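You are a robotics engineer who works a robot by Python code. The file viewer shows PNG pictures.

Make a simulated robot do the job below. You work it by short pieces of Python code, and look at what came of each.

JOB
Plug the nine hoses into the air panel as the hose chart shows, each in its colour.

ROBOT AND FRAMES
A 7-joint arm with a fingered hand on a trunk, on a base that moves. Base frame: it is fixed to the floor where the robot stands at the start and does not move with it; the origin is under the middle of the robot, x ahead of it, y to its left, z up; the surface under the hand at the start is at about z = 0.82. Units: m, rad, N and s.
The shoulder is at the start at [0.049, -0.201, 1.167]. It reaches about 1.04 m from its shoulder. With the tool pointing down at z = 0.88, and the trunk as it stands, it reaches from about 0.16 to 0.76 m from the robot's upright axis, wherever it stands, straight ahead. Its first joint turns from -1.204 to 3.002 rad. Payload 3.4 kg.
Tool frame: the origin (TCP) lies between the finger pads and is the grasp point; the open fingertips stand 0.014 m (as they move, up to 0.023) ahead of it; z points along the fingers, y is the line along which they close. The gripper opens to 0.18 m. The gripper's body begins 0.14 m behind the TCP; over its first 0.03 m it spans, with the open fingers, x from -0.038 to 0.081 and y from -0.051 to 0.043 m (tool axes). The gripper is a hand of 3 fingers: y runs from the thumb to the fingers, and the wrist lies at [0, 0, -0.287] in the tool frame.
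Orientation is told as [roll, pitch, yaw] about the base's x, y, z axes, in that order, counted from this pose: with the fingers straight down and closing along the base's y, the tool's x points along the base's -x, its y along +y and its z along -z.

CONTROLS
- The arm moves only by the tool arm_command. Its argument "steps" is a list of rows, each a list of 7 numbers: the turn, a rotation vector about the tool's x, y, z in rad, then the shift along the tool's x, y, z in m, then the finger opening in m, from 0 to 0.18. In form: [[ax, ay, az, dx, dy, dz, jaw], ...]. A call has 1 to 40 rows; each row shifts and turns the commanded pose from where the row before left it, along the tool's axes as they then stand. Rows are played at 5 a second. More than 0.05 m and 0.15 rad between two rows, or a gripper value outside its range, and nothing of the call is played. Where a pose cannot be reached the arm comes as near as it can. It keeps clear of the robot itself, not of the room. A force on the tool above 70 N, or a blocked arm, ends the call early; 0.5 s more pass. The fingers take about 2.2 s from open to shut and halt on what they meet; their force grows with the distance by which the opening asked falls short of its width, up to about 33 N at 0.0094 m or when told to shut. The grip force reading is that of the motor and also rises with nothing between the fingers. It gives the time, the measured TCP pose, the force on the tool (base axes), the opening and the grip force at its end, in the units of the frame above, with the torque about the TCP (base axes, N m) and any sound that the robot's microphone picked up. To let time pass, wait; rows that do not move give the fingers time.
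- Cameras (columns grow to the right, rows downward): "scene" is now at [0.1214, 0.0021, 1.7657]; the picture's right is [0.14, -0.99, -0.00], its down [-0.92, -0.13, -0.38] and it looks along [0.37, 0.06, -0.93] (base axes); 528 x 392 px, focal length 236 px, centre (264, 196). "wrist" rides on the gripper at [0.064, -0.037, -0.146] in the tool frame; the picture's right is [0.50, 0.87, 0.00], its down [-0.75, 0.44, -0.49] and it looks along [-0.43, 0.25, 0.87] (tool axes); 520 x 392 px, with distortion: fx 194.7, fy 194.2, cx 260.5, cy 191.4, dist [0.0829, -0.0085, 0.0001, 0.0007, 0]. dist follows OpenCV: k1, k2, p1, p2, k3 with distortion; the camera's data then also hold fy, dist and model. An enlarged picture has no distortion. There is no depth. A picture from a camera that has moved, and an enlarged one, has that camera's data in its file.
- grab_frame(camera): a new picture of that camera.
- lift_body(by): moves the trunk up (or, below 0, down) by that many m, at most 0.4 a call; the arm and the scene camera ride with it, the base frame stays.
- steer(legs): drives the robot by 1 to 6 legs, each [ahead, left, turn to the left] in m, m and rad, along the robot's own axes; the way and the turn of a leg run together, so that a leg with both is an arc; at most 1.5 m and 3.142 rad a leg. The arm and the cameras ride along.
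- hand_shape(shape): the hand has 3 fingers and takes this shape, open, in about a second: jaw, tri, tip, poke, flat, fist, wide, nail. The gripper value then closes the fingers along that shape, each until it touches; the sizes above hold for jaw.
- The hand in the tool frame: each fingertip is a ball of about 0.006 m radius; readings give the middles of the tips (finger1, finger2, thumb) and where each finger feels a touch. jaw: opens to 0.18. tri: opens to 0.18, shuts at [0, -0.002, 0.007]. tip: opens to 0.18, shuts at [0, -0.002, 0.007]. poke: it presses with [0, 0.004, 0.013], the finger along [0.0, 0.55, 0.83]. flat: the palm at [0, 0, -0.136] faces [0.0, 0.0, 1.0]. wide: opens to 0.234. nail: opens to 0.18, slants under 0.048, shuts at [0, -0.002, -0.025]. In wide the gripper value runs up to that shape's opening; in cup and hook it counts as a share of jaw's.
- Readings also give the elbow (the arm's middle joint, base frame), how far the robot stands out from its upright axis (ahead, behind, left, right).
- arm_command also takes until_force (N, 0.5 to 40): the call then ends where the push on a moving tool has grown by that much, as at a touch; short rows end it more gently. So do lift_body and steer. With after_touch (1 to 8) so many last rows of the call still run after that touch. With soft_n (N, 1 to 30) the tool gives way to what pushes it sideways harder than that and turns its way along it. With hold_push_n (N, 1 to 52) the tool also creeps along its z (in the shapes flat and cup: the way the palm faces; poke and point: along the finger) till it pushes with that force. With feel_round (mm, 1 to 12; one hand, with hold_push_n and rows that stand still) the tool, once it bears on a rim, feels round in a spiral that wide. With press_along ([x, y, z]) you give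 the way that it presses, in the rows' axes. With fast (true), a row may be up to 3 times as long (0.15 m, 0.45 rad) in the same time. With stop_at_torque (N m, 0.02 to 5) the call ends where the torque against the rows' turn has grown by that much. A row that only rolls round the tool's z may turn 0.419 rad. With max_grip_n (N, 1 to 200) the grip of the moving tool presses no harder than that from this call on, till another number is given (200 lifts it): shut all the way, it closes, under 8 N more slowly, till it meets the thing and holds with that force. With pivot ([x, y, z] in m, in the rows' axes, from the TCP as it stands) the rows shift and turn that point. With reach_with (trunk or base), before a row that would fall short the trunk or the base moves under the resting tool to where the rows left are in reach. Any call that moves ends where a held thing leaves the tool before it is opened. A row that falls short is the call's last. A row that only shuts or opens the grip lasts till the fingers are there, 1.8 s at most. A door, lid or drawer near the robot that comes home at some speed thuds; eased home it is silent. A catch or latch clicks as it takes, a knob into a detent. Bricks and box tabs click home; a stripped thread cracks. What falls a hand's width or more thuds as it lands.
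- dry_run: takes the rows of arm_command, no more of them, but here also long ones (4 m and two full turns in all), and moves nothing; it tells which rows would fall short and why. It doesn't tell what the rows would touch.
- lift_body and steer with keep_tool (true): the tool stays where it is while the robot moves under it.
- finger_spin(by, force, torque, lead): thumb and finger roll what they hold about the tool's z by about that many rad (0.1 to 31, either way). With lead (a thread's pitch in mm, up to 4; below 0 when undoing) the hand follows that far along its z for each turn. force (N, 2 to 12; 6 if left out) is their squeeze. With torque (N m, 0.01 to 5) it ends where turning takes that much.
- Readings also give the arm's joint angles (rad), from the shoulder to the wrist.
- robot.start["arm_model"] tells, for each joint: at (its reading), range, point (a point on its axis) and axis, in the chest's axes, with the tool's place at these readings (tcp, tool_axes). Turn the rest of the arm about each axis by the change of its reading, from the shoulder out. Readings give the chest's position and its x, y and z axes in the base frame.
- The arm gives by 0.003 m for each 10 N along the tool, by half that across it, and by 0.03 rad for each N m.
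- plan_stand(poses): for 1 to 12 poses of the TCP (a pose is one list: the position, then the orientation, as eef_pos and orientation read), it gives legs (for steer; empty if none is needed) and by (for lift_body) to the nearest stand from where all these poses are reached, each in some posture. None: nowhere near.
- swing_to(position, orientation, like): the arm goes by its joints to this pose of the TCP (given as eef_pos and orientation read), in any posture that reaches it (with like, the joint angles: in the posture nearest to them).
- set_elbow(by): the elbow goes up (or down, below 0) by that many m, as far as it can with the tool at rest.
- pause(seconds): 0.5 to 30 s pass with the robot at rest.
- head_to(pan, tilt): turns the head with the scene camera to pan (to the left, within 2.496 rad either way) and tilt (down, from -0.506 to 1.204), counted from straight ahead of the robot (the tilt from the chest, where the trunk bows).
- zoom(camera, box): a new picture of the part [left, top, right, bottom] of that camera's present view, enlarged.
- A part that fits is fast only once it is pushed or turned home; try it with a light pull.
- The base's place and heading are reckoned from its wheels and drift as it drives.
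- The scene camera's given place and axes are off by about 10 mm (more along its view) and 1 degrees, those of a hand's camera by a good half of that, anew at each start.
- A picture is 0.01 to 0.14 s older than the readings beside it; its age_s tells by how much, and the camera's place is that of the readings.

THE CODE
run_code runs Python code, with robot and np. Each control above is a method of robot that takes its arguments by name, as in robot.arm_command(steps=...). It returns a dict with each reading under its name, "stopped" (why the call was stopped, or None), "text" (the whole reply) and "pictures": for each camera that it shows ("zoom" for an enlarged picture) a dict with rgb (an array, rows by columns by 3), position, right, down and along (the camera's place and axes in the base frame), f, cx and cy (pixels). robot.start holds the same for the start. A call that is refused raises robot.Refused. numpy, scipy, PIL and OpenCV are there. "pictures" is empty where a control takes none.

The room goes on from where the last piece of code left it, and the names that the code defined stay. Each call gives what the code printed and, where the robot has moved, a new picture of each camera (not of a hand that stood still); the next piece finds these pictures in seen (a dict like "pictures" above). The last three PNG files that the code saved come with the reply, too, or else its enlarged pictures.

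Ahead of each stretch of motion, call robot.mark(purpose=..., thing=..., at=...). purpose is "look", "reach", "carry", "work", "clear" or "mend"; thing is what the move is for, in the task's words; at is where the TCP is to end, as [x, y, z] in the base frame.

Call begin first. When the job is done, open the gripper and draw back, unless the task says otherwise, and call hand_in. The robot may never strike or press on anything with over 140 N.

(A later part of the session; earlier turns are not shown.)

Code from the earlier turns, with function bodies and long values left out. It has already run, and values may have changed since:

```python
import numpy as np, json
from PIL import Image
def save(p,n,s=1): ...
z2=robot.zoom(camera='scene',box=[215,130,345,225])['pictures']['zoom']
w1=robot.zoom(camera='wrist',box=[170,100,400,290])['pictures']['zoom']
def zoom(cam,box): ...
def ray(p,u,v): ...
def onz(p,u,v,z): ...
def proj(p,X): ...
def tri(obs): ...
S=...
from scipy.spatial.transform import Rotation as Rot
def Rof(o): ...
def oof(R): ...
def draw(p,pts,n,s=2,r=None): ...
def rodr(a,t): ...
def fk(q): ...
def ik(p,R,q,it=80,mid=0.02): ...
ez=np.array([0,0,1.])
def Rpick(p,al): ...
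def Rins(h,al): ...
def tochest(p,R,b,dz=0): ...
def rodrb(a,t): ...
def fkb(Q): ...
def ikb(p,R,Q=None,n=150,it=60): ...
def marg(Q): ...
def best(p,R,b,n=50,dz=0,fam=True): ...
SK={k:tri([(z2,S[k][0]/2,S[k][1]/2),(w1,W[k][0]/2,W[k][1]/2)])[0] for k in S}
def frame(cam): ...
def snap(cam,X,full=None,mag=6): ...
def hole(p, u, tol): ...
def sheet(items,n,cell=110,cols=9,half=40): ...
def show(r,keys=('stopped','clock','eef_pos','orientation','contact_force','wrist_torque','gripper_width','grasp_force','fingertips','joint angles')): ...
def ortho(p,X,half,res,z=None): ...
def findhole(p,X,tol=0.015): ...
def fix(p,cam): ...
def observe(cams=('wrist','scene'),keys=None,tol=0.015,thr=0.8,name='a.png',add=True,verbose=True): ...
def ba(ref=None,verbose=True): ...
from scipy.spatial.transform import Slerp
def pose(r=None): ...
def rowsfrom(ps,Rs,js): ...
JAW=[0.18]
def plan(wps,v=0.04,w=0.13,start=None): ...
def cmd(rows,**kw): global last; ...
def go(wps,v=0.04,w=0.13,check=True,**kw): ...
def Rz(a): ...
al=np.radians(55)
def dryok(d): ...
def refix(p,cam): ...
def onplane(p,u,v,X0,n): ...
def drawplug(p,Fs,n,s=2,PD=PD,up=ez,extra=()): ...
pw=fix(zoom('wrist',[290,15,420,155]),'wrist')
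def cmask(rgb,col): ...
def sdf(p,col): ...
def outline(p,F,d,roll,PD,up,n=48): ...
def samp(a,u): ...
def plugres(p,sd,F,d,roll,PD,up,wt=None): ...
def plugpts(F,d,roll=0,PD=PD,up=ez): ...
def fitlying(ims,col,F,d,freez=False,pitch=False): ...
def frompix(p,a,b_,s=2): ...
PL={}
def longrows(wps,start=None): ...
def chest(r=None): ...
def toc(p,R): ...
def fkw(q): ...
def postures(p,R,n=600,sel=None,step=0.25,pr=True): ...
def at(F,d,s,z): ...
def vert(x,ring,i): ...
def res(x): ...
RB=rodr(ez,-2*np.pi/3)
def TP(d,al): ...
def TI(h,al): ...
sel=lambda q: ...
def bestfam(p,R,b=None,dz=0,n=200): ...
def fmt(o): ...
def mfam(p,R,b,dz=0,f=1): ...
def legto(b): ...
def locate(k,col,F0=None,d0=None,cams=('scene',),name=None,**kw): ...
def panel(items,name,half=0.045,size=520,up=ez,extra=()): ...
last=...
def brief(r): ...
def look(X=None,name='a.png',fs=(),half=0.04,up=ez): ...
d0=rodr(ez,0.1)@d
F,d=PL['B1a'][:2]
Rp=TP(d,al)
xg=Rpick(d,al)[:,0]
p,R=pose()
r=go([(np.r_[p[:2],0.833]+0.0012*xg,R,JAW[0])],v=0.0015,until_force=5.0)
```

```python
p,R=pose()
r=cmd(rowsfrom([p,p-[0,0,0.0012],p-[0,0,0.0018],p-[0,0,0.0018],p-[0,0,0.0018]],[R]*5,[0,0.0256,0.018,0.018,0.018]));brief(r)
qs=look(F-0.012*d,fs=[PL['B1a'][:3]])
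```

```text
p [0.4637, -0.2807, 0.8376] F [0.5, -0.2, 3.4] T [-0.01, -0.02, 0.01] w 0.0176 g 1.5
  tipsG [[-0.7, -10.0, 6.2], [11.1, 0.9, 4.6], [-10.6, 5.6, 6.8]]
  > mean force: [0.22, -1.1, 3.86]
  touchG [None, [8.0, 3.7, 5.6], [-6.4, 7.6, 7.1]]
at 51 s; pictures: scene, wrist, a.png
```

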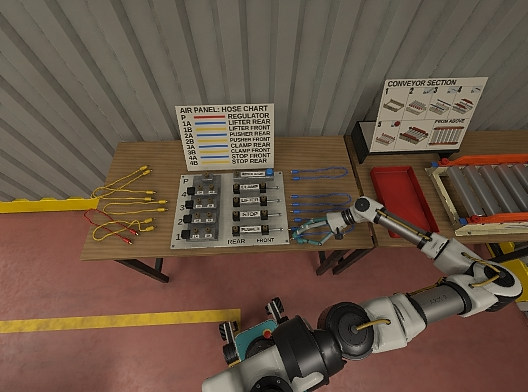

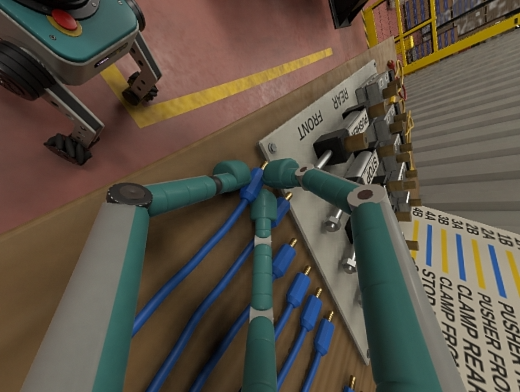

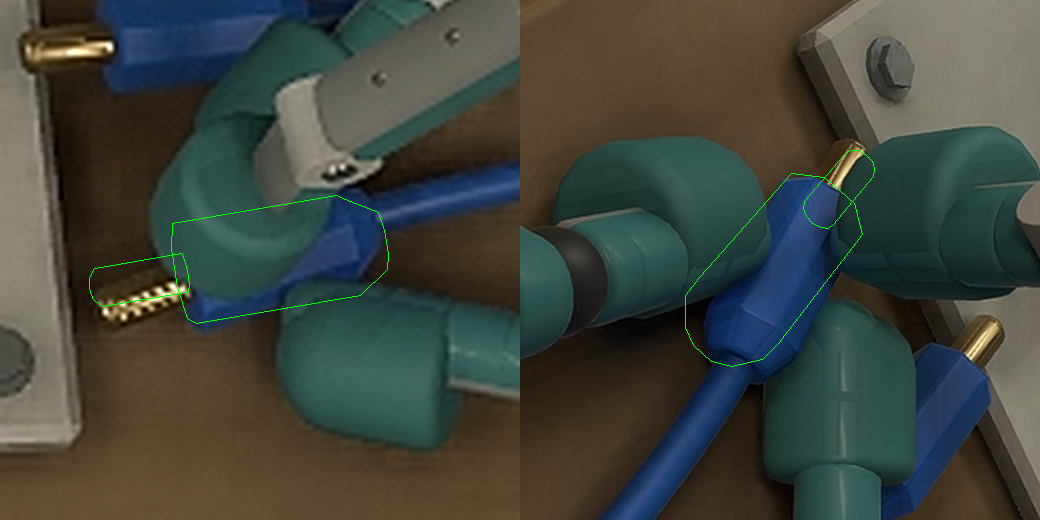

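```python
p,R=pose();RG=R@RB.T
f=fitlying(qs,'blue',F,rodr(ez,0.15)@d,freez=True,pitch=True);print(f[0].round(4),f[1].round(3),np.round(f[2:],2))
C=f[0]-0.017*f[1];print('centre',C.round(4),'G',(RG.T@(C-p)*1000).round(1),'dirG',(RG.T@f[1]).round(3))
panel([(q,[f[:3]],f[0]-0.01*f[1]) for q in qs],'a.png',half=0.035)
```

```text
[ 0.46   -0.2614  0.8264] [-0.247  0.962 -0.113] [0.38 2.29]
centre [ 0.4642 -0.2777  0.8283] G [1.  5.9 7.6] dirG [-0.073 -0.477  0.876]
at 51 s; pictures: a.png
```

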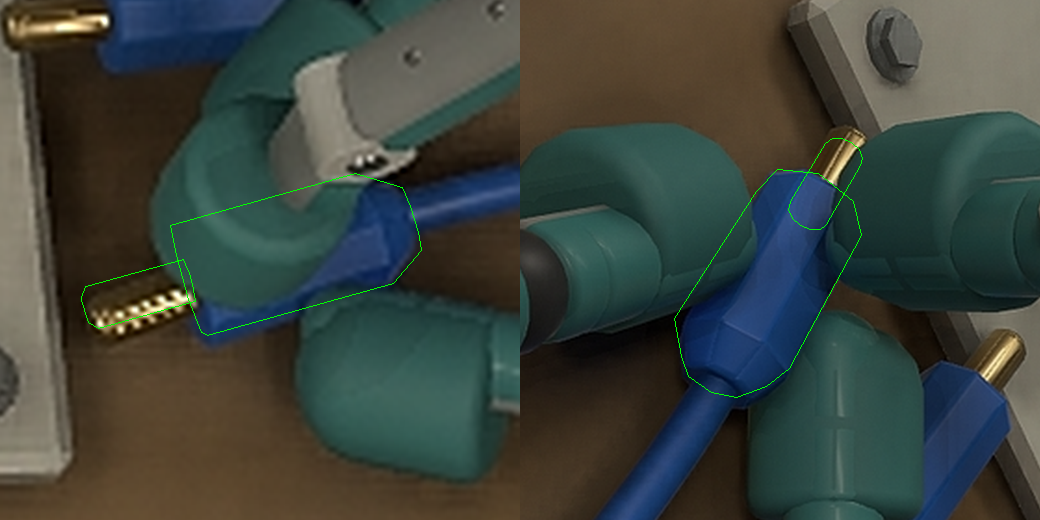

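```python
p,R=pose()
robot.mark(purpose='carry',thing='blue hose, first plug',at=(SK['PR']+[0,0,0.015]).tolist())
r=go([(p+[0,0,0.012],R,JAW[0])],v=0.003);brief(r)
qs=look(F-0.012*d+[0,0,0.008])
```

```text
went 5 rows; err mm [-1.4  1.  -3.8] deg [ 0.  -0.2 -0.2] F [0.8, 0.2, -0.5] stop stopped in row 5: the held thing left the tool; the commanded pose is now the measured one q [1.658, 1.806, -1.852, 2.15, 2.393, -0.955, -0.384]
  p [0.4623, -0.2797, 0.8458] F [0.8, 0.2, -0.5] T [-0.04, -0.04, -0.02] w 0.0175 g 0.0
  tipsG [[-0.9, -15.5, 8.3], [13.6, 7.9, 6.6], [-13.9, 7.8, 7.2]]
  > stopped in row 5: the held thing left the tool; the commanded pose is now the measured one
at 53 s; pictures: scene, wrist, a.png
```

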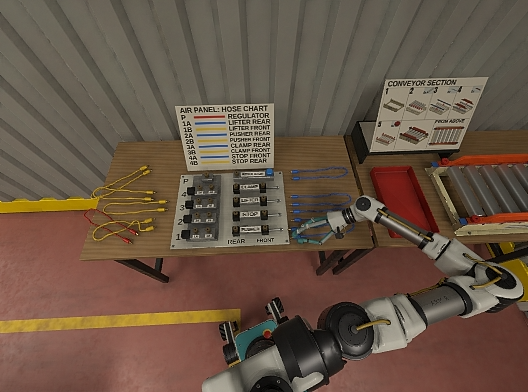

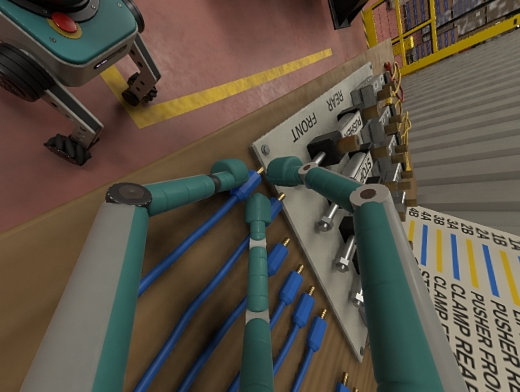

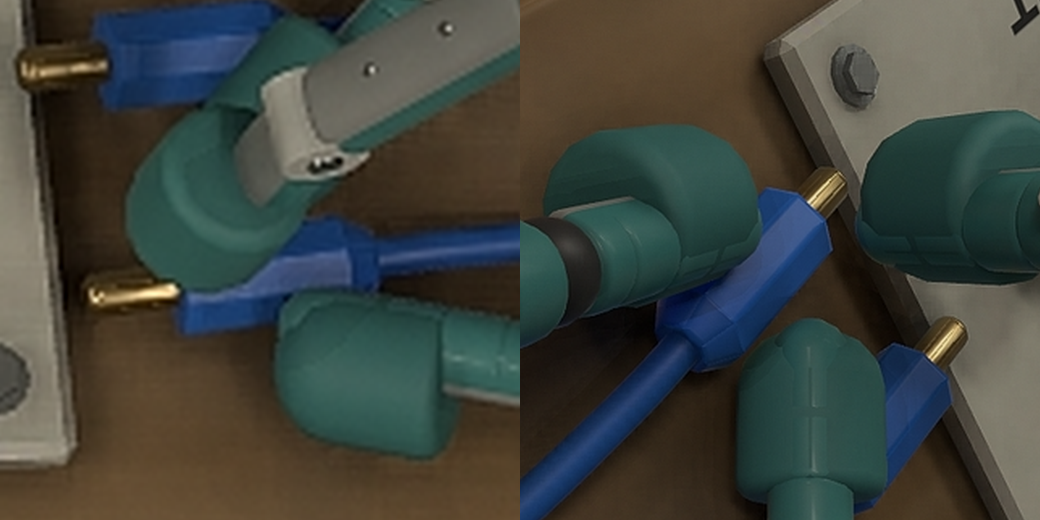

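```python
RAD=[np.array([0.866,0.5,0]),np.array([-0.866,0.5,0]),np.array([0,-1.,0])]
def fingercaps(r=None):
    r=r or last;p,R=pose(r);caps=[]
    for t,rh in zip(r['fingertips'],RAD):
        t=np.array(t);b=np.radians(26);a=np.cos(b)*ez-np.sin(b)*rh;n=np.cos(b)*rh+np.sin(b)*ez
        k2=t+0.0242*rh-0.0324*ez;rr=t@rh;k1=(0.0622+0.45*(rr-0.0255))*rh-0.076*ez;k0=0.033*rh-0.14*ez
        caps+= [(t,k2,0.0068),(t+0.0045*n-0.004*a,t+0.0045*n-0.014*a,0.0118),(k2,k1,0.008),(k1,k0,0.009)]
    return [(p+R@a,p+R@b,r_) for a,b,r_ in caps]
def occluded(q,X,caps,margin=0.0008):
    # X: n x 3 points; True where the sight line passes through a finger
    c=q['position'];D=X-c;L=np.linalg.norm(D,axis=1);D=D/L[:,None];out=np.zeros(len(X),bool)
    for a,b,r_ in caps:
        for s in np.linspace(0,1,max(2,int(np.linalg.norm(b-a)/0.003))):
            m=a+s*(b-a)-c;t=D@m;out|=(m@m-t*t<(r_+margin)**2)&(t<L+0.004)
    return out
_fix0=fix
def fix(p,cam):
    q=_fix0(p,cam);q['caps']=fingercaps();return q
def plugres(p,sd,F,d,roll,PD,up,wt=None):
    u=outline(p,F,d,roll,PD,up);dep=((F-0.014*d-p['position'])@p['along']);mm=dep/p['f']*1000
    if wt is None:
        hs=proj(p,np.array([F-(PD['Lb']+PD['Lc']+s)*d for s in np.arange(-0.001,0.02,0.001)]))
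        st_=proj(p,np.array([F+s*d for s in np.arange(0.0,0.015,0.001)]))
        dist=lambda A:np.linalg.norm(u[:,None]-A[None],axis=2).min(1)*mm
        wt=(dist(hs)>4.0)&(samp(sd[1],u)*mm>0.8)&(u[:,0]>2)&(u[:,1]>2)&(u[:,0]<p['rgb'].shape[1]-2)&(u[:,1]<p['rgb'].shape[0]-2)
        if (p['position']-F)@d>0: wt&=dist(st_)>3.3
        if 'caps' in p:
            X=p['position']+dep*(p['along']+np.outer((u[:,0]-p['cx'])/p['f'],p['right'])+np.outer((u[:,1]-p['cy'])/p['f'],p['down']))
            wt&=~occluded(p,X,p['caps'])
        return wt.astype(float)
    return samp(sd[0],u)*mm*wt
f=locate('B1a','blue',F+[-0.003,0,0],rodr(ez,-0.05)@d,cams=('scene','wrist'),freez=True,name='a.png')
```

```text
B1a [ 0.4614 -0.2613  0.828 ] dir 97.0 pitch 0.0 rms 0.38 moved [4.5 0.1 0.7]
at 53 s; pictures: a.png
```

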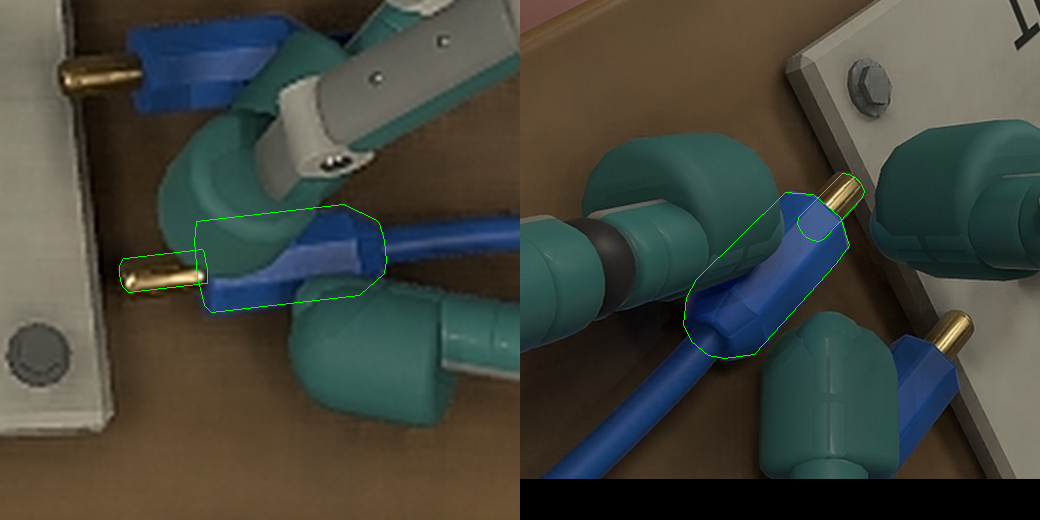

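```python
F,d=PL['B1a'][:2];Rp=TP(d,al);xg=Rpick(d,al)[:,0]
robot.mark(purpose='mend',thing='blue hose, first plug',at=at(F,d,-0.020,0.838).tolist())
p,R=pose()
r=cmd(rowsfrom([p,at(F,d,-0.020,0.845)],[R,Rp],[0,0.0225]))
r=go([(at(F,d,-0.020,0.833),Rp,JAW[0])],v=0.0015,until_force=5.0);brief(r)
p,R=pose()
r=cmd(rowsfrom([p,p-[0,0,0.001],p-[0,0,0.001],p-[0,0,0.001]],[R]*4,[0,0.013,0.013,0.013]),max_grip_n=4);brief(r)
qs=look(F-0.012*d,fs=[PL['B1a'][:3]])
```

```text
went 9 rows; err mm [-0.3 -1.9  5.5] deg [ 0.  -0.1  0. ] F [0.2, -0.4, 3.4] stop stopped in row 8: the force on the tool changed by as much as was asked; the commanded pose now lies on the row's line, as far along as the tool got q [1.635, 1.829, -1.862, 2.169, 2.382, -0.894, -0.372]
  p [0.4636, -0.283, 0.8385] F [0.2, -0.4, 3.4] T [-0.03, -0.11, 0.0] w 0.0209 g 0.2
  tipsG [[-0.8, -17.0, 8.1], [15.0, 7.5, 6.6], [-15.4, 8.9, 7.8]]
  touchG [None, None, [-14.4, 13.1, 13.6]]
  > stopped in row 8: the force on the tool changed by as much as was asked; the commanded pose now lies on the row's line, as far along as the tool got
  p [0.4651, -0.2811, 0.8367] F [0.9, -1.4, 2.4] T [-0.01, -0.06, -0.01] w 0.0142 g 3.3
  tipsG [[-0.1, -8.5, 6.6], [12.4, 5.3, 7.0], [-11.5, 5.4, 7.5]]
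  > mean force: [0.6, -0.89, 2.12]
  touchG [[1.6, -4.5, 9.4], [8.2, 6.9, 7.7], [-6.1, 6.0, 7.4]]
at 57 s; pictures: scene, wrist, a.png
```

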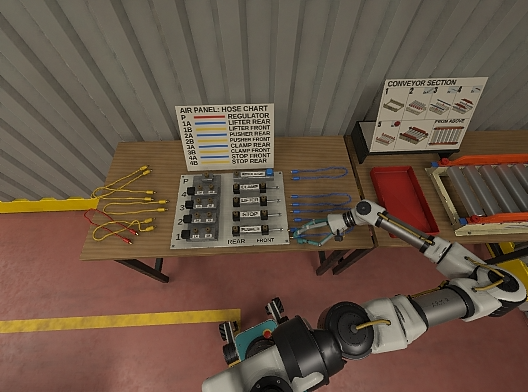

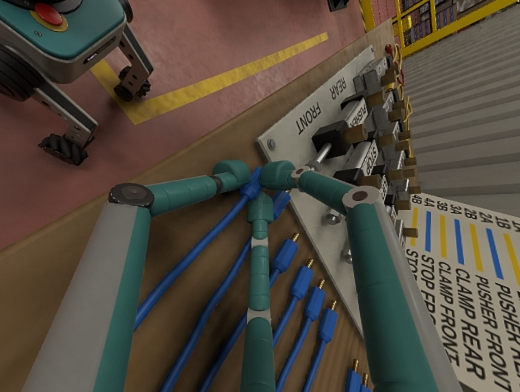

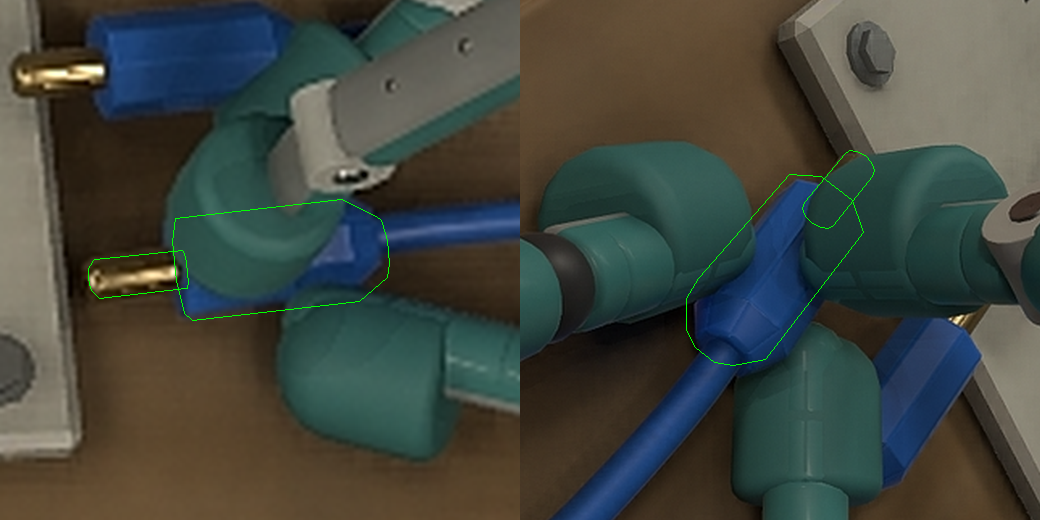

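```python
p,R=pose()
robot.mark(purpose='carry',thing='blue hose, first plug',at=(SK['PR']+[0,0,0.015]).tolist())
r=go([(p+[0,0,0.016],R,JAW[0])],v=0.004);brief(r)
qs=look(F-0.012*d+[0,0,0.012])
```

```text
went 5 rows; err mm [-2.2 -1.7  0.3] deg [-0.1 -0.1 -0.1] F [0.5, -0.2, 0.1] stop None q [1.639, 1.847, -1.826, 2.189, 2.381, -0.918, -0.337]
  p [0.4629, -0.2828, 0.853] F [0.5, -0.2, 0.1] T [-0.03, -0.03, -0.04] w 0.0124 g 1.5
  tipsG [[-0.1, -8.5, 6.6], [12.4, 5.3, 7.0], [-11.5, 5.4, 7.5]]
  touchG [[1.8, -3.2, 9.1], [7.6, 6.4, 8.2], [-6.3, 5.6, 6.7]]
at 59 s; pictures: scene, wrist, a.png
```

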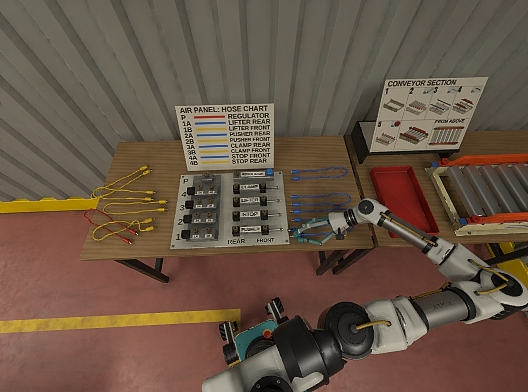

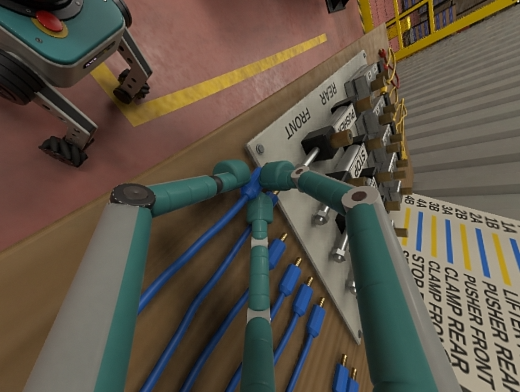

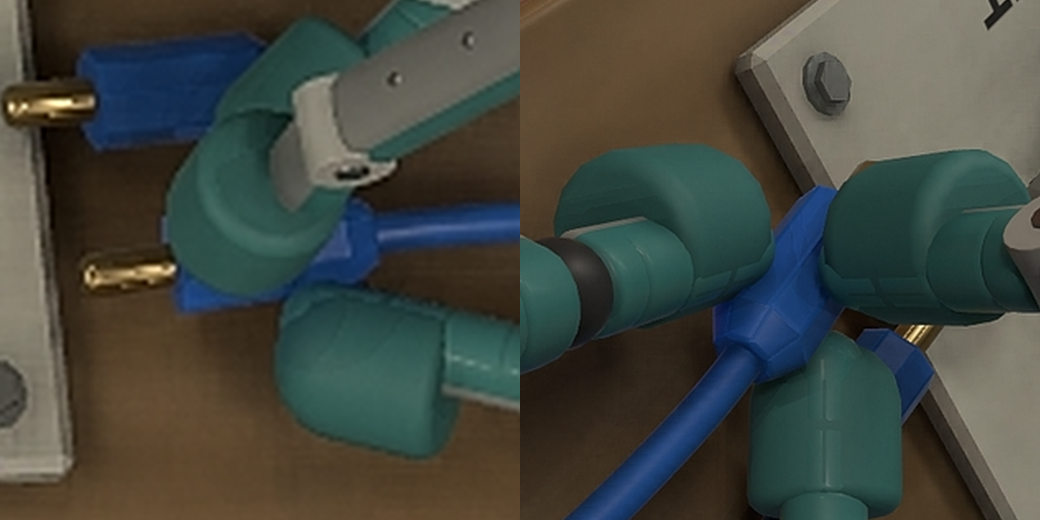

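```python
r=cmd([[0,0,0,0,0,0,0.006]]*2,max_grip_n=7);brief(r)
qs=look(F-0.012*d+[0,0,0.012])
```

```text
p [0.4629, -0.2828, 0.8529] F [0.4, -0.6, 0.1] T [0.03, 0.01, -0.02] w 0.0113 g 4.5
  tipsG [[0.1, -6.8, 5.2], [12.8, 3.1, 6.6], [-10.4, 5.4, 7.1]]
  > mean force: [0.37, -0.47, -0.22]
  touchG [[1.2, -1.6, 8.8], [7.8, 4.4, 6.8], [-6.7, 6.0, 7.5]]
at 60 s; pictures: scene, wrist, a.png
```

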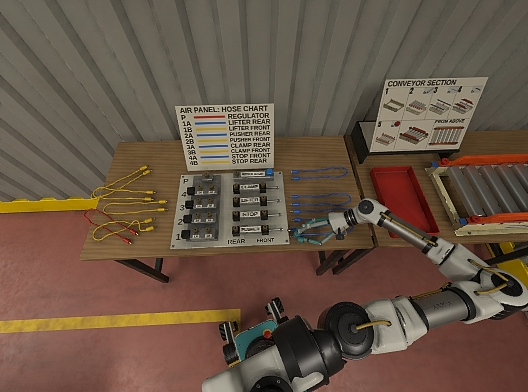

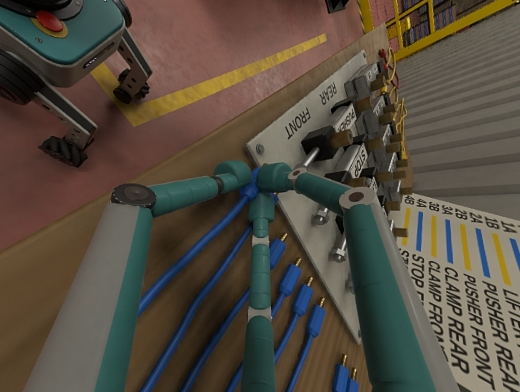

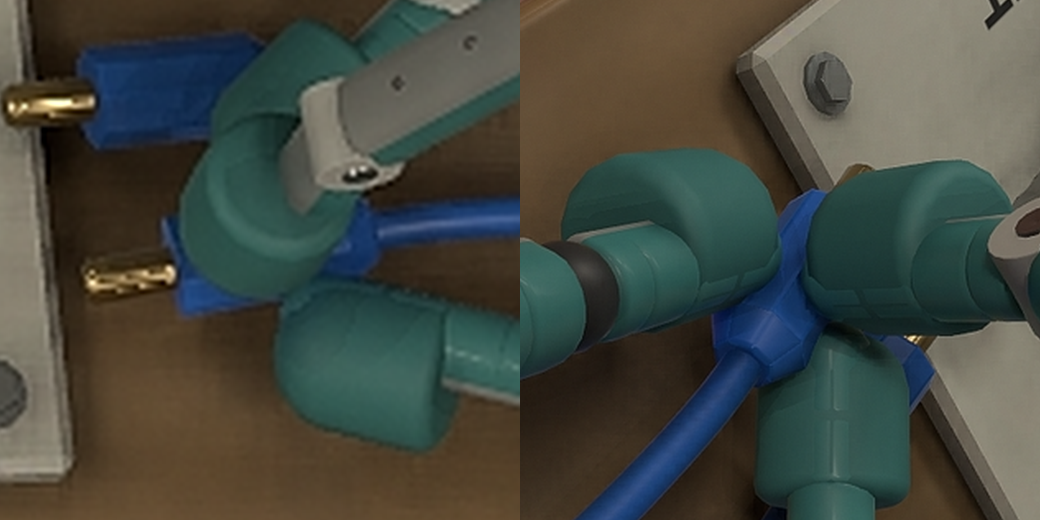

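```python
p,R=pose();hh=[1,-1];Ri=TI(hh,al)
def slerp(A,B,t): return Slerp([0,1],Rot.from_matrix(np.array([A,B])))(t).as_matrix()
tipG=np.array([0.001,0.004,0.007])+0.032*np.array([0,-np.cos(al),np.sin(al)])
tgt=SK['PR']+[0,0,0.04]-Rins(hh,al)@tipG
wps=[(p+[0,0.015,0.05],slerp(R,Ri,0.12),None),([0.47,-0.16,0.965],slerp(R,Ri,0.55),None),(tgt,Ri,None)]
r=go(wps,v=0.025,w=0.09);brief(r)
qs=look(pose()[0]-[0,0,0.015],half=0.05)
```

```text
went 19 rows; err mm [  -5.7 -184.     2.7] deg [-49.5 -24.5  17.7] F [0.1, -1.0, -0.2] stop stopped in row 9: the held thing left the tool; the commanded pose is now the measured one q [1.794, 1.475, -1.569, 2.517, 1.756, -1.29, 0.517]
  p [0.4689, -0.2005, 0.9579] F [0.1, -1.0, -0.2] T [0.01, 0.02, -0.02] w 0.0041 g 4.7
  tipsG [[-1.1, -5.5, 5.9], [5.1, 2.2, 6.9], [-5.6, 3.5, 6.0]]
  > stopped in row 9: the held thing left the tool; the commanded pose is now the measured one
at 63 s; pictures: scene, wrist, a.png
```

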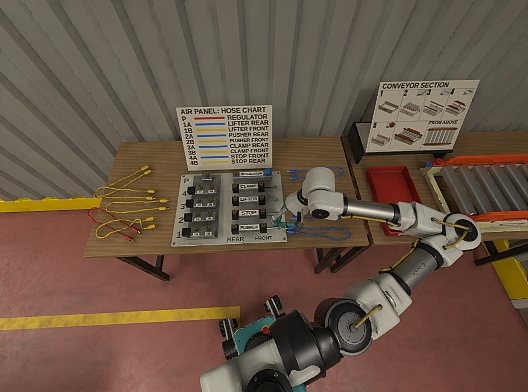

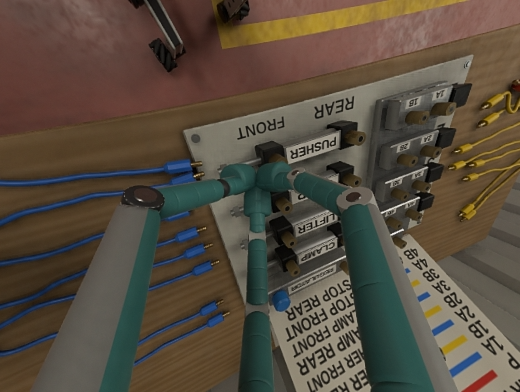

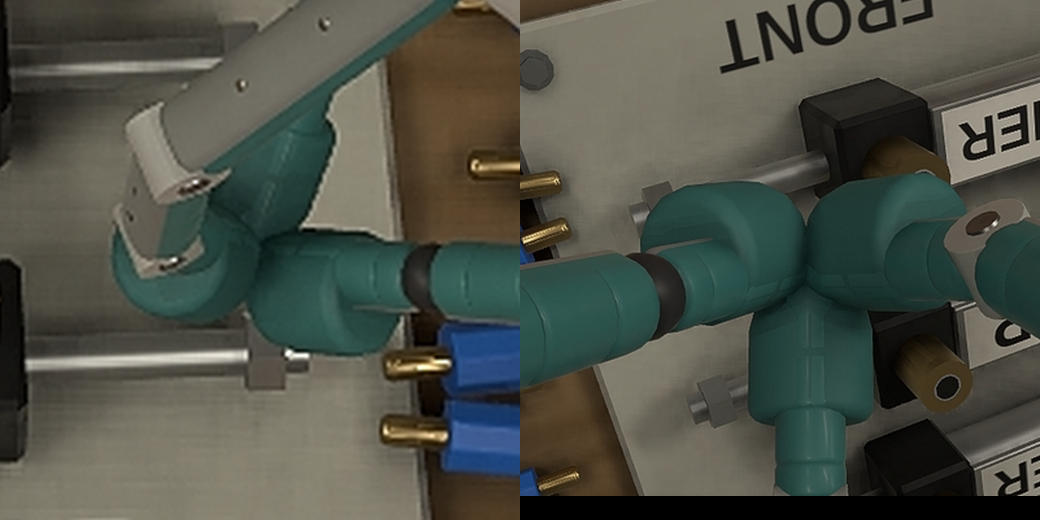

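```python
o=observe(tol=0.008,thr=0.68,name=None,verbose=False);print([k for k in o if k[0]=='wrist']);vo=ba(verbose=False);print(SK['PR'],SK['4A'])
print(last['trunk travel left (down, up)'],last['chest position'])
a1=fix(zoom('wrist',[120,115,250,213]),'wrist');save(a1,'a.png',2)
a2=fix(zoom('scene',[262,200,350,265]),'scene');save(a2,'b.png',2)
save(pw,'c.png',2)
```

```text
[('wrist', '4B'), ('wrist', '3B'), ('wrist', '2A'), ('wrist', '2B'), ('wrist', '1A'), ('wrist', '1B'), ('wrist', 'CF'), ('wrist', 'LF'), ('wrist', 'SR'), ('wrist', 'SF'), ('wrist', 'PR')]
rms mm 0.053 max 0.21 cal [[ 2.5 -4.7  7.6  5.9  3.3  4.8]
 [-1.6  1.6  3.5 -4.  10.9 -4.8]] sd wrist [0.3 0.6 1.5 0.7 0.7 1.1] stands [[ 0.8 -3.9 -3.9]
 [-0.  -1.   0.6]] sd sock [0.48 0.8  0.75]
[ 0.48050194 -0.02104437  0.87899369] [0.67635423 0.14889148 0.87898602]
[-0.297, 0.245] [0.0225, -0.1428, 1.1913]
at 63 s; pictures: a.png, b.png, c.png
```

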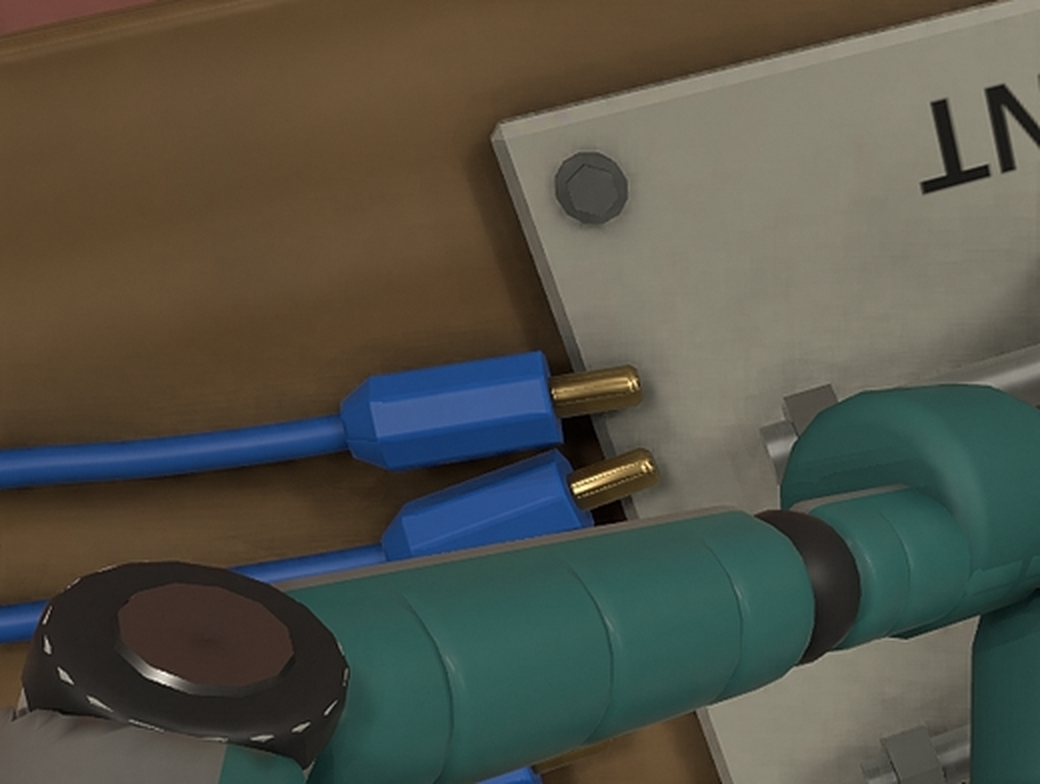

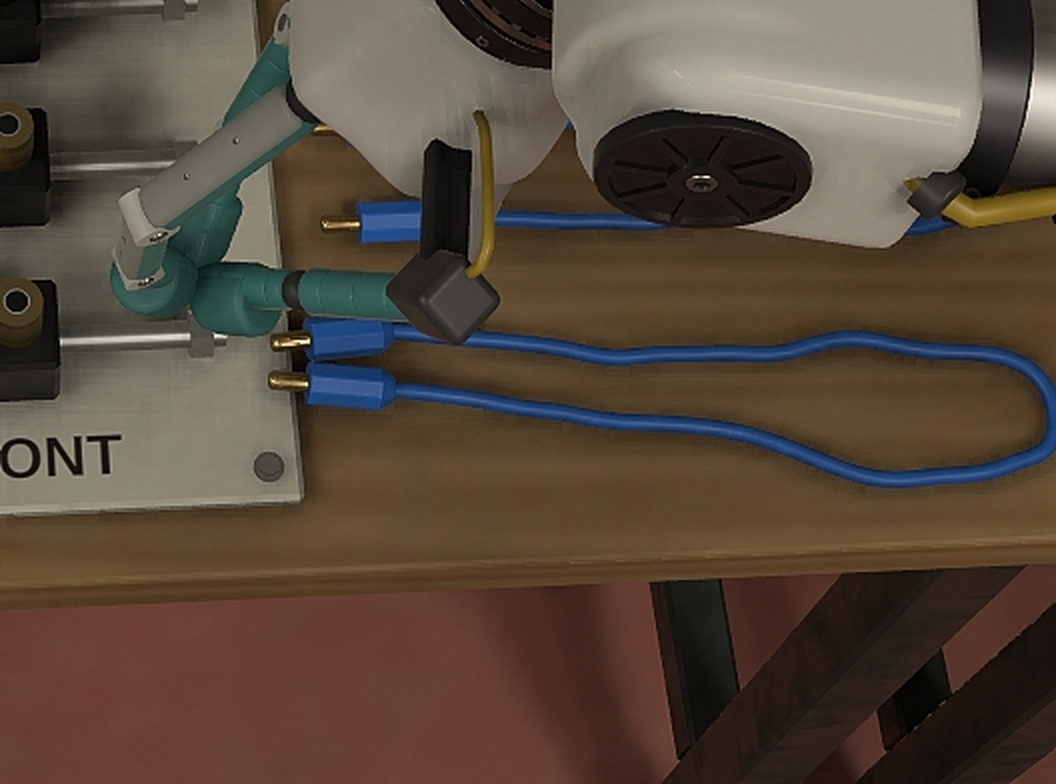

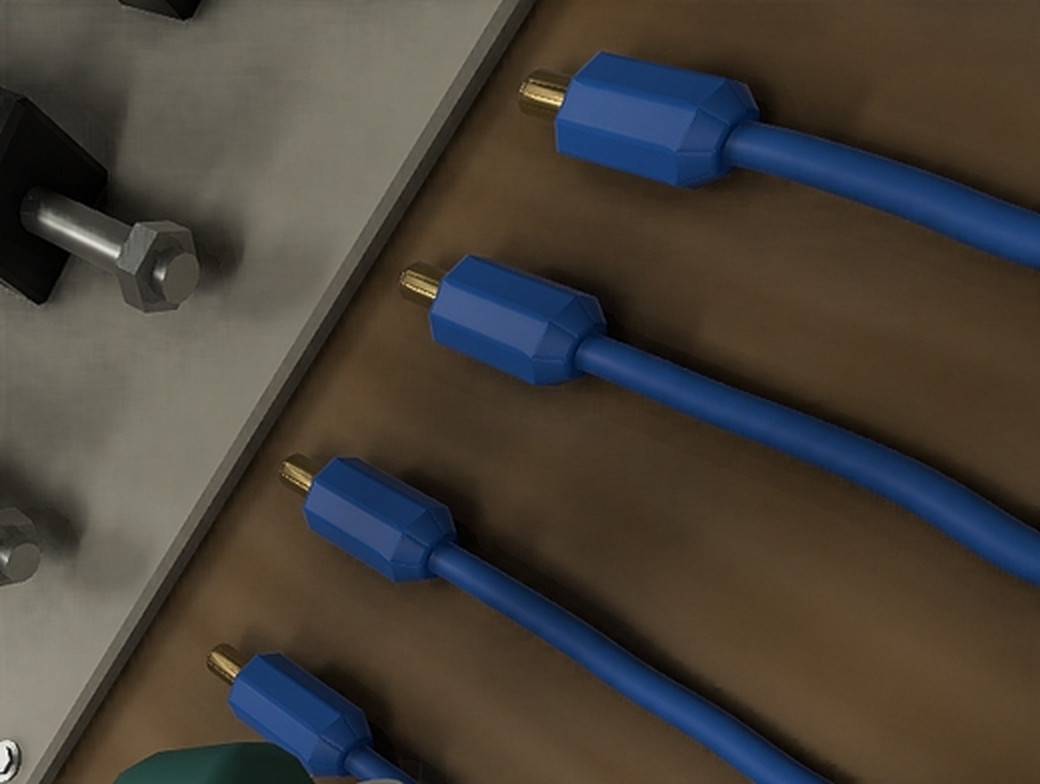

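```python
print('rows',np.linalg.norm(SK['4A']-SK['1A'])/3,'AB',np.linalg.norm(SK['1A']-SK['1B']),'RF',np.linalg.norm(SK['PR']-SK['PF']),'B-R',np.linalg.norm(SK['1B']-SK['PR']))
pw2=refix(pw,'wrist')
im=np.array(Image.fromarray(pw['rgb']).resize((1040,784),Image.LANCZOS)).astype(int)
for v,u0 in ((100,440),(500,190)):
    print(v,[(u,tuple(im[v,u])) for u in range(u0,u0+45,3)].__repr__().replace('np.int64',''))
Image.fromarray(pw['rgb']).crop((150,60,250,160)).resize((800,800),Image.LANCZOS).save('a.png')
b_=fix(zoom('wrist',[175,120,215,150]),'wrist');save(b_,'b.png',2)
```

```text
rows 0.0680120957045898 AB 0.04998096371608521 RF 0.12008329409868058 B-R 0.10999839462813998
100 [(440, ((124), (120), (106))), (443, ((87), (82), (71))), (446, ((93), (88), (77))), (449, ((94), (89), (78))), (452, ((91), (86), (75))), (455, ((101), (96), (86))), (458, ((48), (44), (34))), (461, ((45), (40), (32))), (464, ((42), (38), (30))), (467, ((41), (37), (31))), (470, ((39), (35), (28))), (473, ((35), (30), (24))), (476, ((19), (13), (4))), (479, ((26), (19), (10))), (482, ((33), (25), (14)))]
500 [(190, ((130), (126), (111))), (193, ((132), (127), (113))), (196, ((136), (130), (116))), (199, ((90), (84), (71))), (202, ((96), (91), (79))), (205, ((96), (90), (78))), (208, ((97), (90), (79))), (211, ((96), (91), (80))), (214, ((39), (34), (27))), (217, ((50), (44), (38))), (220, ((46), (42), (36))), (223, ((46), (42), (36))), (226, ((31), (25), (18))), (229, ((30), (22), (13))), (232, ((34), (25), (15)))]
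at 63 s; pictures: a.png, b.png
```

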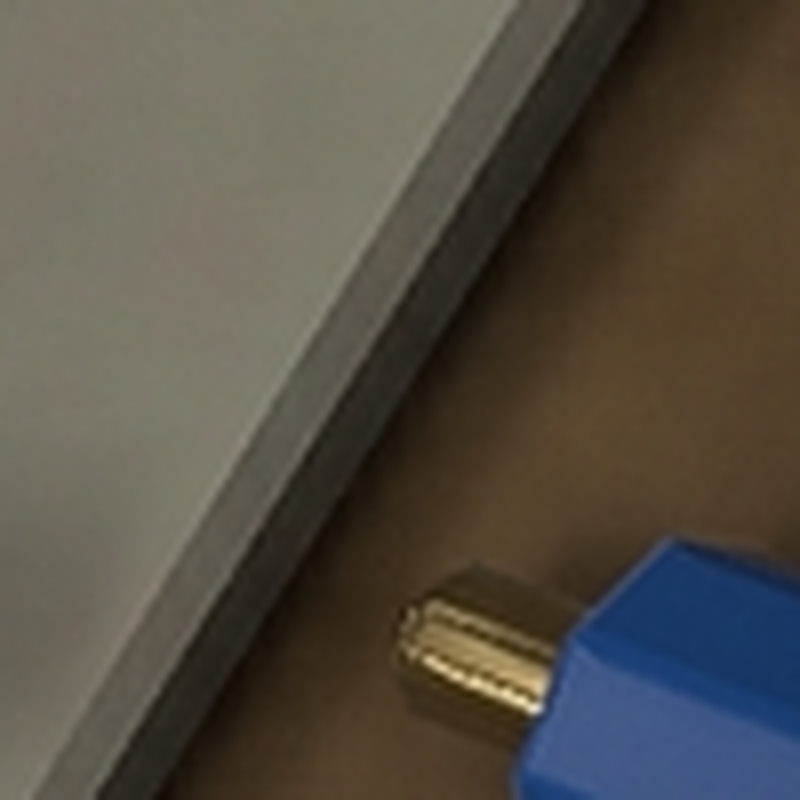

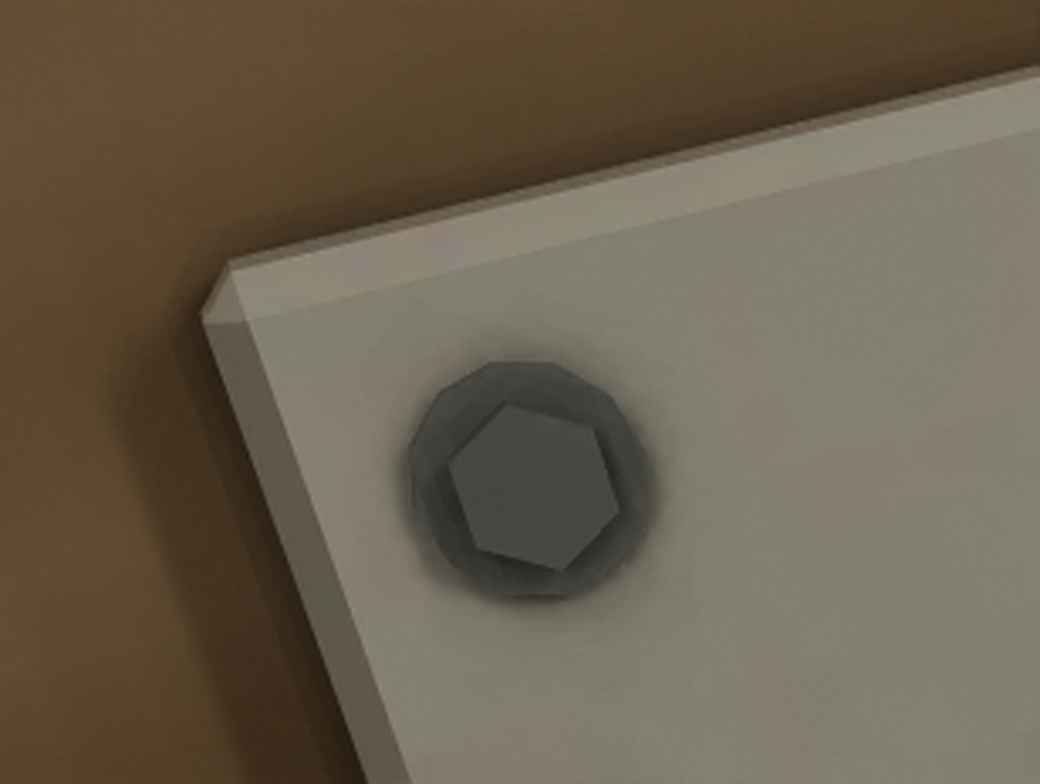

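```python
ex=SK['4A']+SK['CF']-SK['1A']-SK['PF'];ex[2]=0;ex/=np.linalg.norm(ex);ey=np.cross(ez,ex);print('panel x',ex)
ZT=0.819
for v,us in ((100,(441.5,456.5,475)),(500,(197.5,212.5,225.5))):
    B=onz(pw2,us[2]/2,v/2,ZT);print('bottom',B.round(4),'edge offset',(B-SK['PF'])@ey,[ (onplane(pw2,u/2,v/2,B,ey)[2]-ZT).round(4) for u in us[:2]], (onplane(pw2,us[0]/2,v/2,B+0.002*ey,ey)[2]-ZT).round(4))
for u,v in ((205,322),(248,320),(235,268),(367,783),(412,783)):
    X=onz(b_,u/2,v/2,0.824);print(X.round(4),((X-SK['PF'])@np.c_[ex,ey]).round(4))
z2f=fix(z2,'scene')
for nm,u,v,z in (('FR',958,732,.824),('FL',8,641,.824),('BL',115,57,.824),('BR',950,127,.824),('rod end',922,373,.843),('sol L',106,540,.868),('solR',178,545,.868),('solF',140,508,.868),('solN',137,578,.868)):
    X=onz(z2f,u/2,v/2,z);X0=onz(z2f,S['PF'][0]/2,S['PF'][1]/2,SK['PF'][2]);print(nm,((X-X0)@np.c_[ex,ey]).round(4))
w1f=fix(w1,'wrist')
for nm,a,b2 in (('rod end',(922,373),(181,355)),('sol near-left top',(105,573),(880,432)),('FR screw',(937,708),(273,63))):
    print(nm,tri([(z2f,a[0]/2,a[1]/2),(w1f,b2[0]/2,b2[1]/2)]))
print({k:((SK[k]-SK['PF'])@np.c_[ex,ey]).round(4).tolist() for k in SK})
```

```text
panel x [0.99876323 0.04971941 0.        ]
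bottom [ 0.6127 -0.2363  0.819 ] edge offset -0.1014503832180571 [np.float64(0.0083), np.float64(0.0046)] 0.0062
bottom [ 0.5273 -0.2402  0.819 ] edge offset -0.10113252365843099 [np.float64(0.008), np.float64(0.0037)] 0.0059
[ 0.4369 -0.2432  0.824 ] [-0.0547 -0.0996]
[ 0.4371 -0.2413  0.824 ] [-0.0543 -0.0977]
[ 0.4347 -0.2411  0.824 ] [-0.0567 -0.0975]
[ 0.4595 -0.2422  0.824 ] [-0.0321 -0.0998]
[ 0.4599 -0.2402  0.824 ] [-0.0315 -0.0978]
FR [-0.057  -0.0985]
FL [-0.0556  0.3887]
BL [0.3069 0.3878]
BR [ 0.3072 -0.0989]
rod end [ 0.1356 -0.0767]
sol L [-0.0122  0.3385]
solR [-0.0114  0.3023]
solF [0.0067 0.3241]
solN [-0.0309  0.3201]
rod end (array([ 0.61959122, -0.21117132,  0.85374018]), [np.float64(2.2962726925085543e-05), np.float64(2.2962726925132157e-05)])
sol near-left top (array([0.44656849, 0.19335265, 0.85840142]), [np.float64(0.0032394681364875458), np.float64(0.0032394681364877986)])
FR screw (array([ 0.44705917, -0.23516786,  0.81929254]), [np.float64(7.818670517778699e-05), np.float64(7.818670517786714e-05)])
{'P': [0.2693, 0.2552], '4A': [0.204, 0.2801], '4B': [0.204, 0.2301], '3A': [0.1361, 0.2801], '3B': [0.136, 0.23], '2A': [0.068, 0.2801], '2B': [0.068, 0.2301], '1A': [-0.0, 0.2801], '1B': [0.0, 0.2301], 'REG': [0.2732, 0.1181], 'CR': [0.2041, 0.1201], 'CF': [0.2041, -0.0], 'LR': [0.1361, 0.12], 'LF': [0.1362, 0.0], 'SR': [0.068, 0.12], 'SF': [0.0681, -0.0], 'PR': [-0.0, 0.1201], 'PF': [0.0, 0.0]}
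at 63 s; pictures: none, as the robot has not moved
```

```python
ZP=0.8268;ZT=0.819
a2=refix(a2,'scene');a1=refix(a1,'wrist')
F0,d0=frompix(a2,(311,383),(385,388));f=fitlying([a2,a1],'blue',F0,d0,freez=True,pitch=True);print(f);PL['B1a']=f
F0,d0=frompix(a2,(311,341),(385,334));f=fitlying([a2,a1],'blue',F0,d0,freez=True,pitch=True);print(f);PL['B1b']=f
for u,v in ((400,390),(450,395),(500,407),(600,422),(400,333),(500,341),(600,354)):
    print((u,v),onz(a2,u/2,v/2,0.824).round(4))
al=np.radians(50)
F,d=PL['B1a'][:2];d=np.array([-0.02,1,0]);Rp=TP(d,al)
robot.mark(purpose='mend',thing='blue hose, first plug',at=[0.475,-0.30,0.84])
p,R=pose()
r=go([([0.474,-0.27,0.93],slerp(R,Rp,0.7),0.025),([0.474,-0.303,0.862],Rp,0.025)],v=0.035,w=0.12,max_grip_n=4);brief(r)
qs=look(np.array([0.485,-0.285,0.825]),half=0.06,fs=[PL['B1a'][:3],PL['B1b'][:3]])
```

```text
(array([ 0.47762349, -0.24798001,  0.82691601]), array([-0.01486629,  0.95811393,  0.28600122]), np.float64(0.5040475819960749), np.float64(0.8448061361443246))
(array([ 0.49913193, -0.24941879,  0.81375879]), array([-0.16649222,  0.97582601,  0.14157659]), np.float64(0.22263425137355874), np.float64(1.2431713347022404))
(400, 390) [ 0.4759 -0.2803  0.824 ]
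(450, 395) [ 0.4741 -0.2982  0.824 ]
(500, 407) [ 0.4696 -0.316   0.824 ]
(600, 422) [ 0.4641 -0.3515  0.824 ]
(400, 333) [ 0.4979 -0.2816  0.824 ]
(500, 341) [ 0.495 -0.318  0.824]
(600, 354) [ 0.4901 -0.354   0.824 ]
went 6 rows; err mm [ 0.   2.3 -1. ] deg [ 0.3 -0.2 -0.3] F [-0.2, -0.2, -0.2] stop None q [1.667, 1.897, -1.831, 2.251, 2.206, -0.89, -0.138]
  p [0.474, -0.3007, 0.861] F [-0.2, -0.2, -0.2] T [0.04, 0.03, -0.03] w 0.0247 g 0.0
  tipsG [[-0.0, -18.2, 6.2], [15.7, 9.3, 6.8], [-17.0, 10.0, 6.2]]
at 65 s; pictures: scene, wrist, a.png
```

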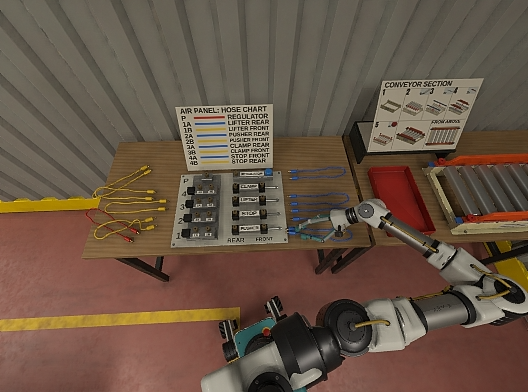

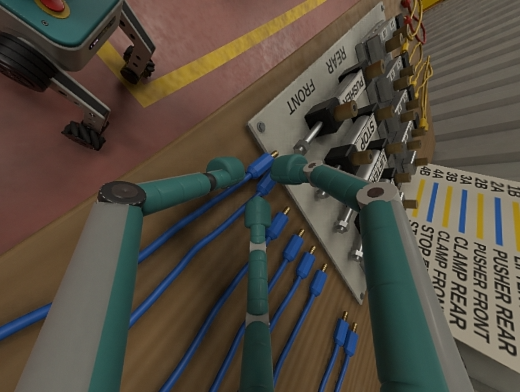

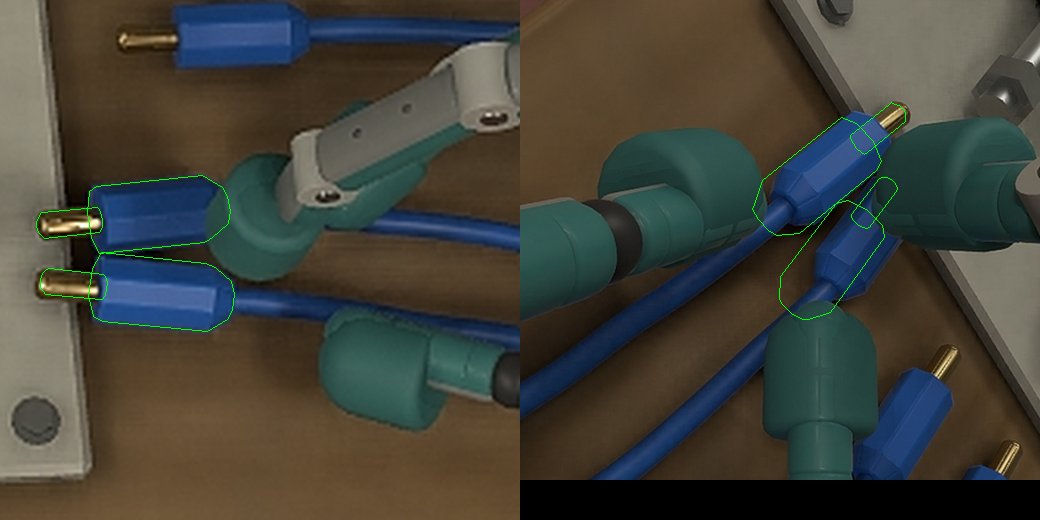

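```python
R=Rp
r=go([([0.4665,-0.301,0.848],R,JAW[0])],v=0.01)
r=go([([0.4665,-0.301,0.835],R,JAW[0])],v=0.002,until_force=3.0);brief(r)
p,_=pose()
if p[2]<0.8425:
    r=go([(p+[-0.017,0,0.0003],R,JAW[0])],v=0.005,until_force=6.0);brief(r)
qs=look(np.array([0.475,-0.28,0.825]),half=0.06,fs=[PL['B1a'][:3]])
```

```text
went 2 rows; err mm [0.9 0.5 0.7] deg [-0.2 -0.3  0.3] F [0.4, -0.2, 0.6] stop None q [1.66, 1.923, -1.84, 2.271, 2.211, -0.871, -0.155]
went 7 rows; err mm [-1.5 -0.6  4.9] deg [-0.2  0.3  0.3] F [-0.2, -0.7, 3.2] stop stopped in row 7: the force on the tool changed by as much as was asked; the commanded pose now lies on the row's line, as far along as the tool got q [1.649, 1.915, -1.862, 2.262, 2.21, -0.843, -0.185]
  p [0.465, -0.3016, 0.8399] F [-0.2, -0.7, 3.2] T [0.0, -0.02, 0.0] w 0.0242 g 0.1
  tipsG [[-0.0, -18.2, 6.2], [16.3, 8.5, 8.4], [-15.3, 8.6, 6.3]]
  touchG [None, None, [-15.3, 13.2, 14.4]]
  > stopped in row 7: the force on the tool changed by as much as was asked; the commanded pose now lies on the row's line, as far along as the tool got
went 4 rows; err mm [ 1.6 -1.  -0.8] deg [ 0.3  0.3 -0.3] F [0.8, -0.1, 1.1] stop None q [1.63, 1.948, -1.852, 2.307, 2.19, -0.843, -0.178]
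  p [0.4496, -0.3026, 0.8394] F [0.8, -0.1, 1.1] T [-0.01, 0.04, -0.03] w 0.0254 g 0.1
  tipsG [[-0.0, -18.2, 6.2], [16.5, 10.6, 7.4], [-16.7, 9.1, 7.3]]
  touchG [None, [14.7, 13.0, 14.5], [-15.7, 12.6, 13.2]]
at 70 s; pictures: scene, wrist, a.png
```

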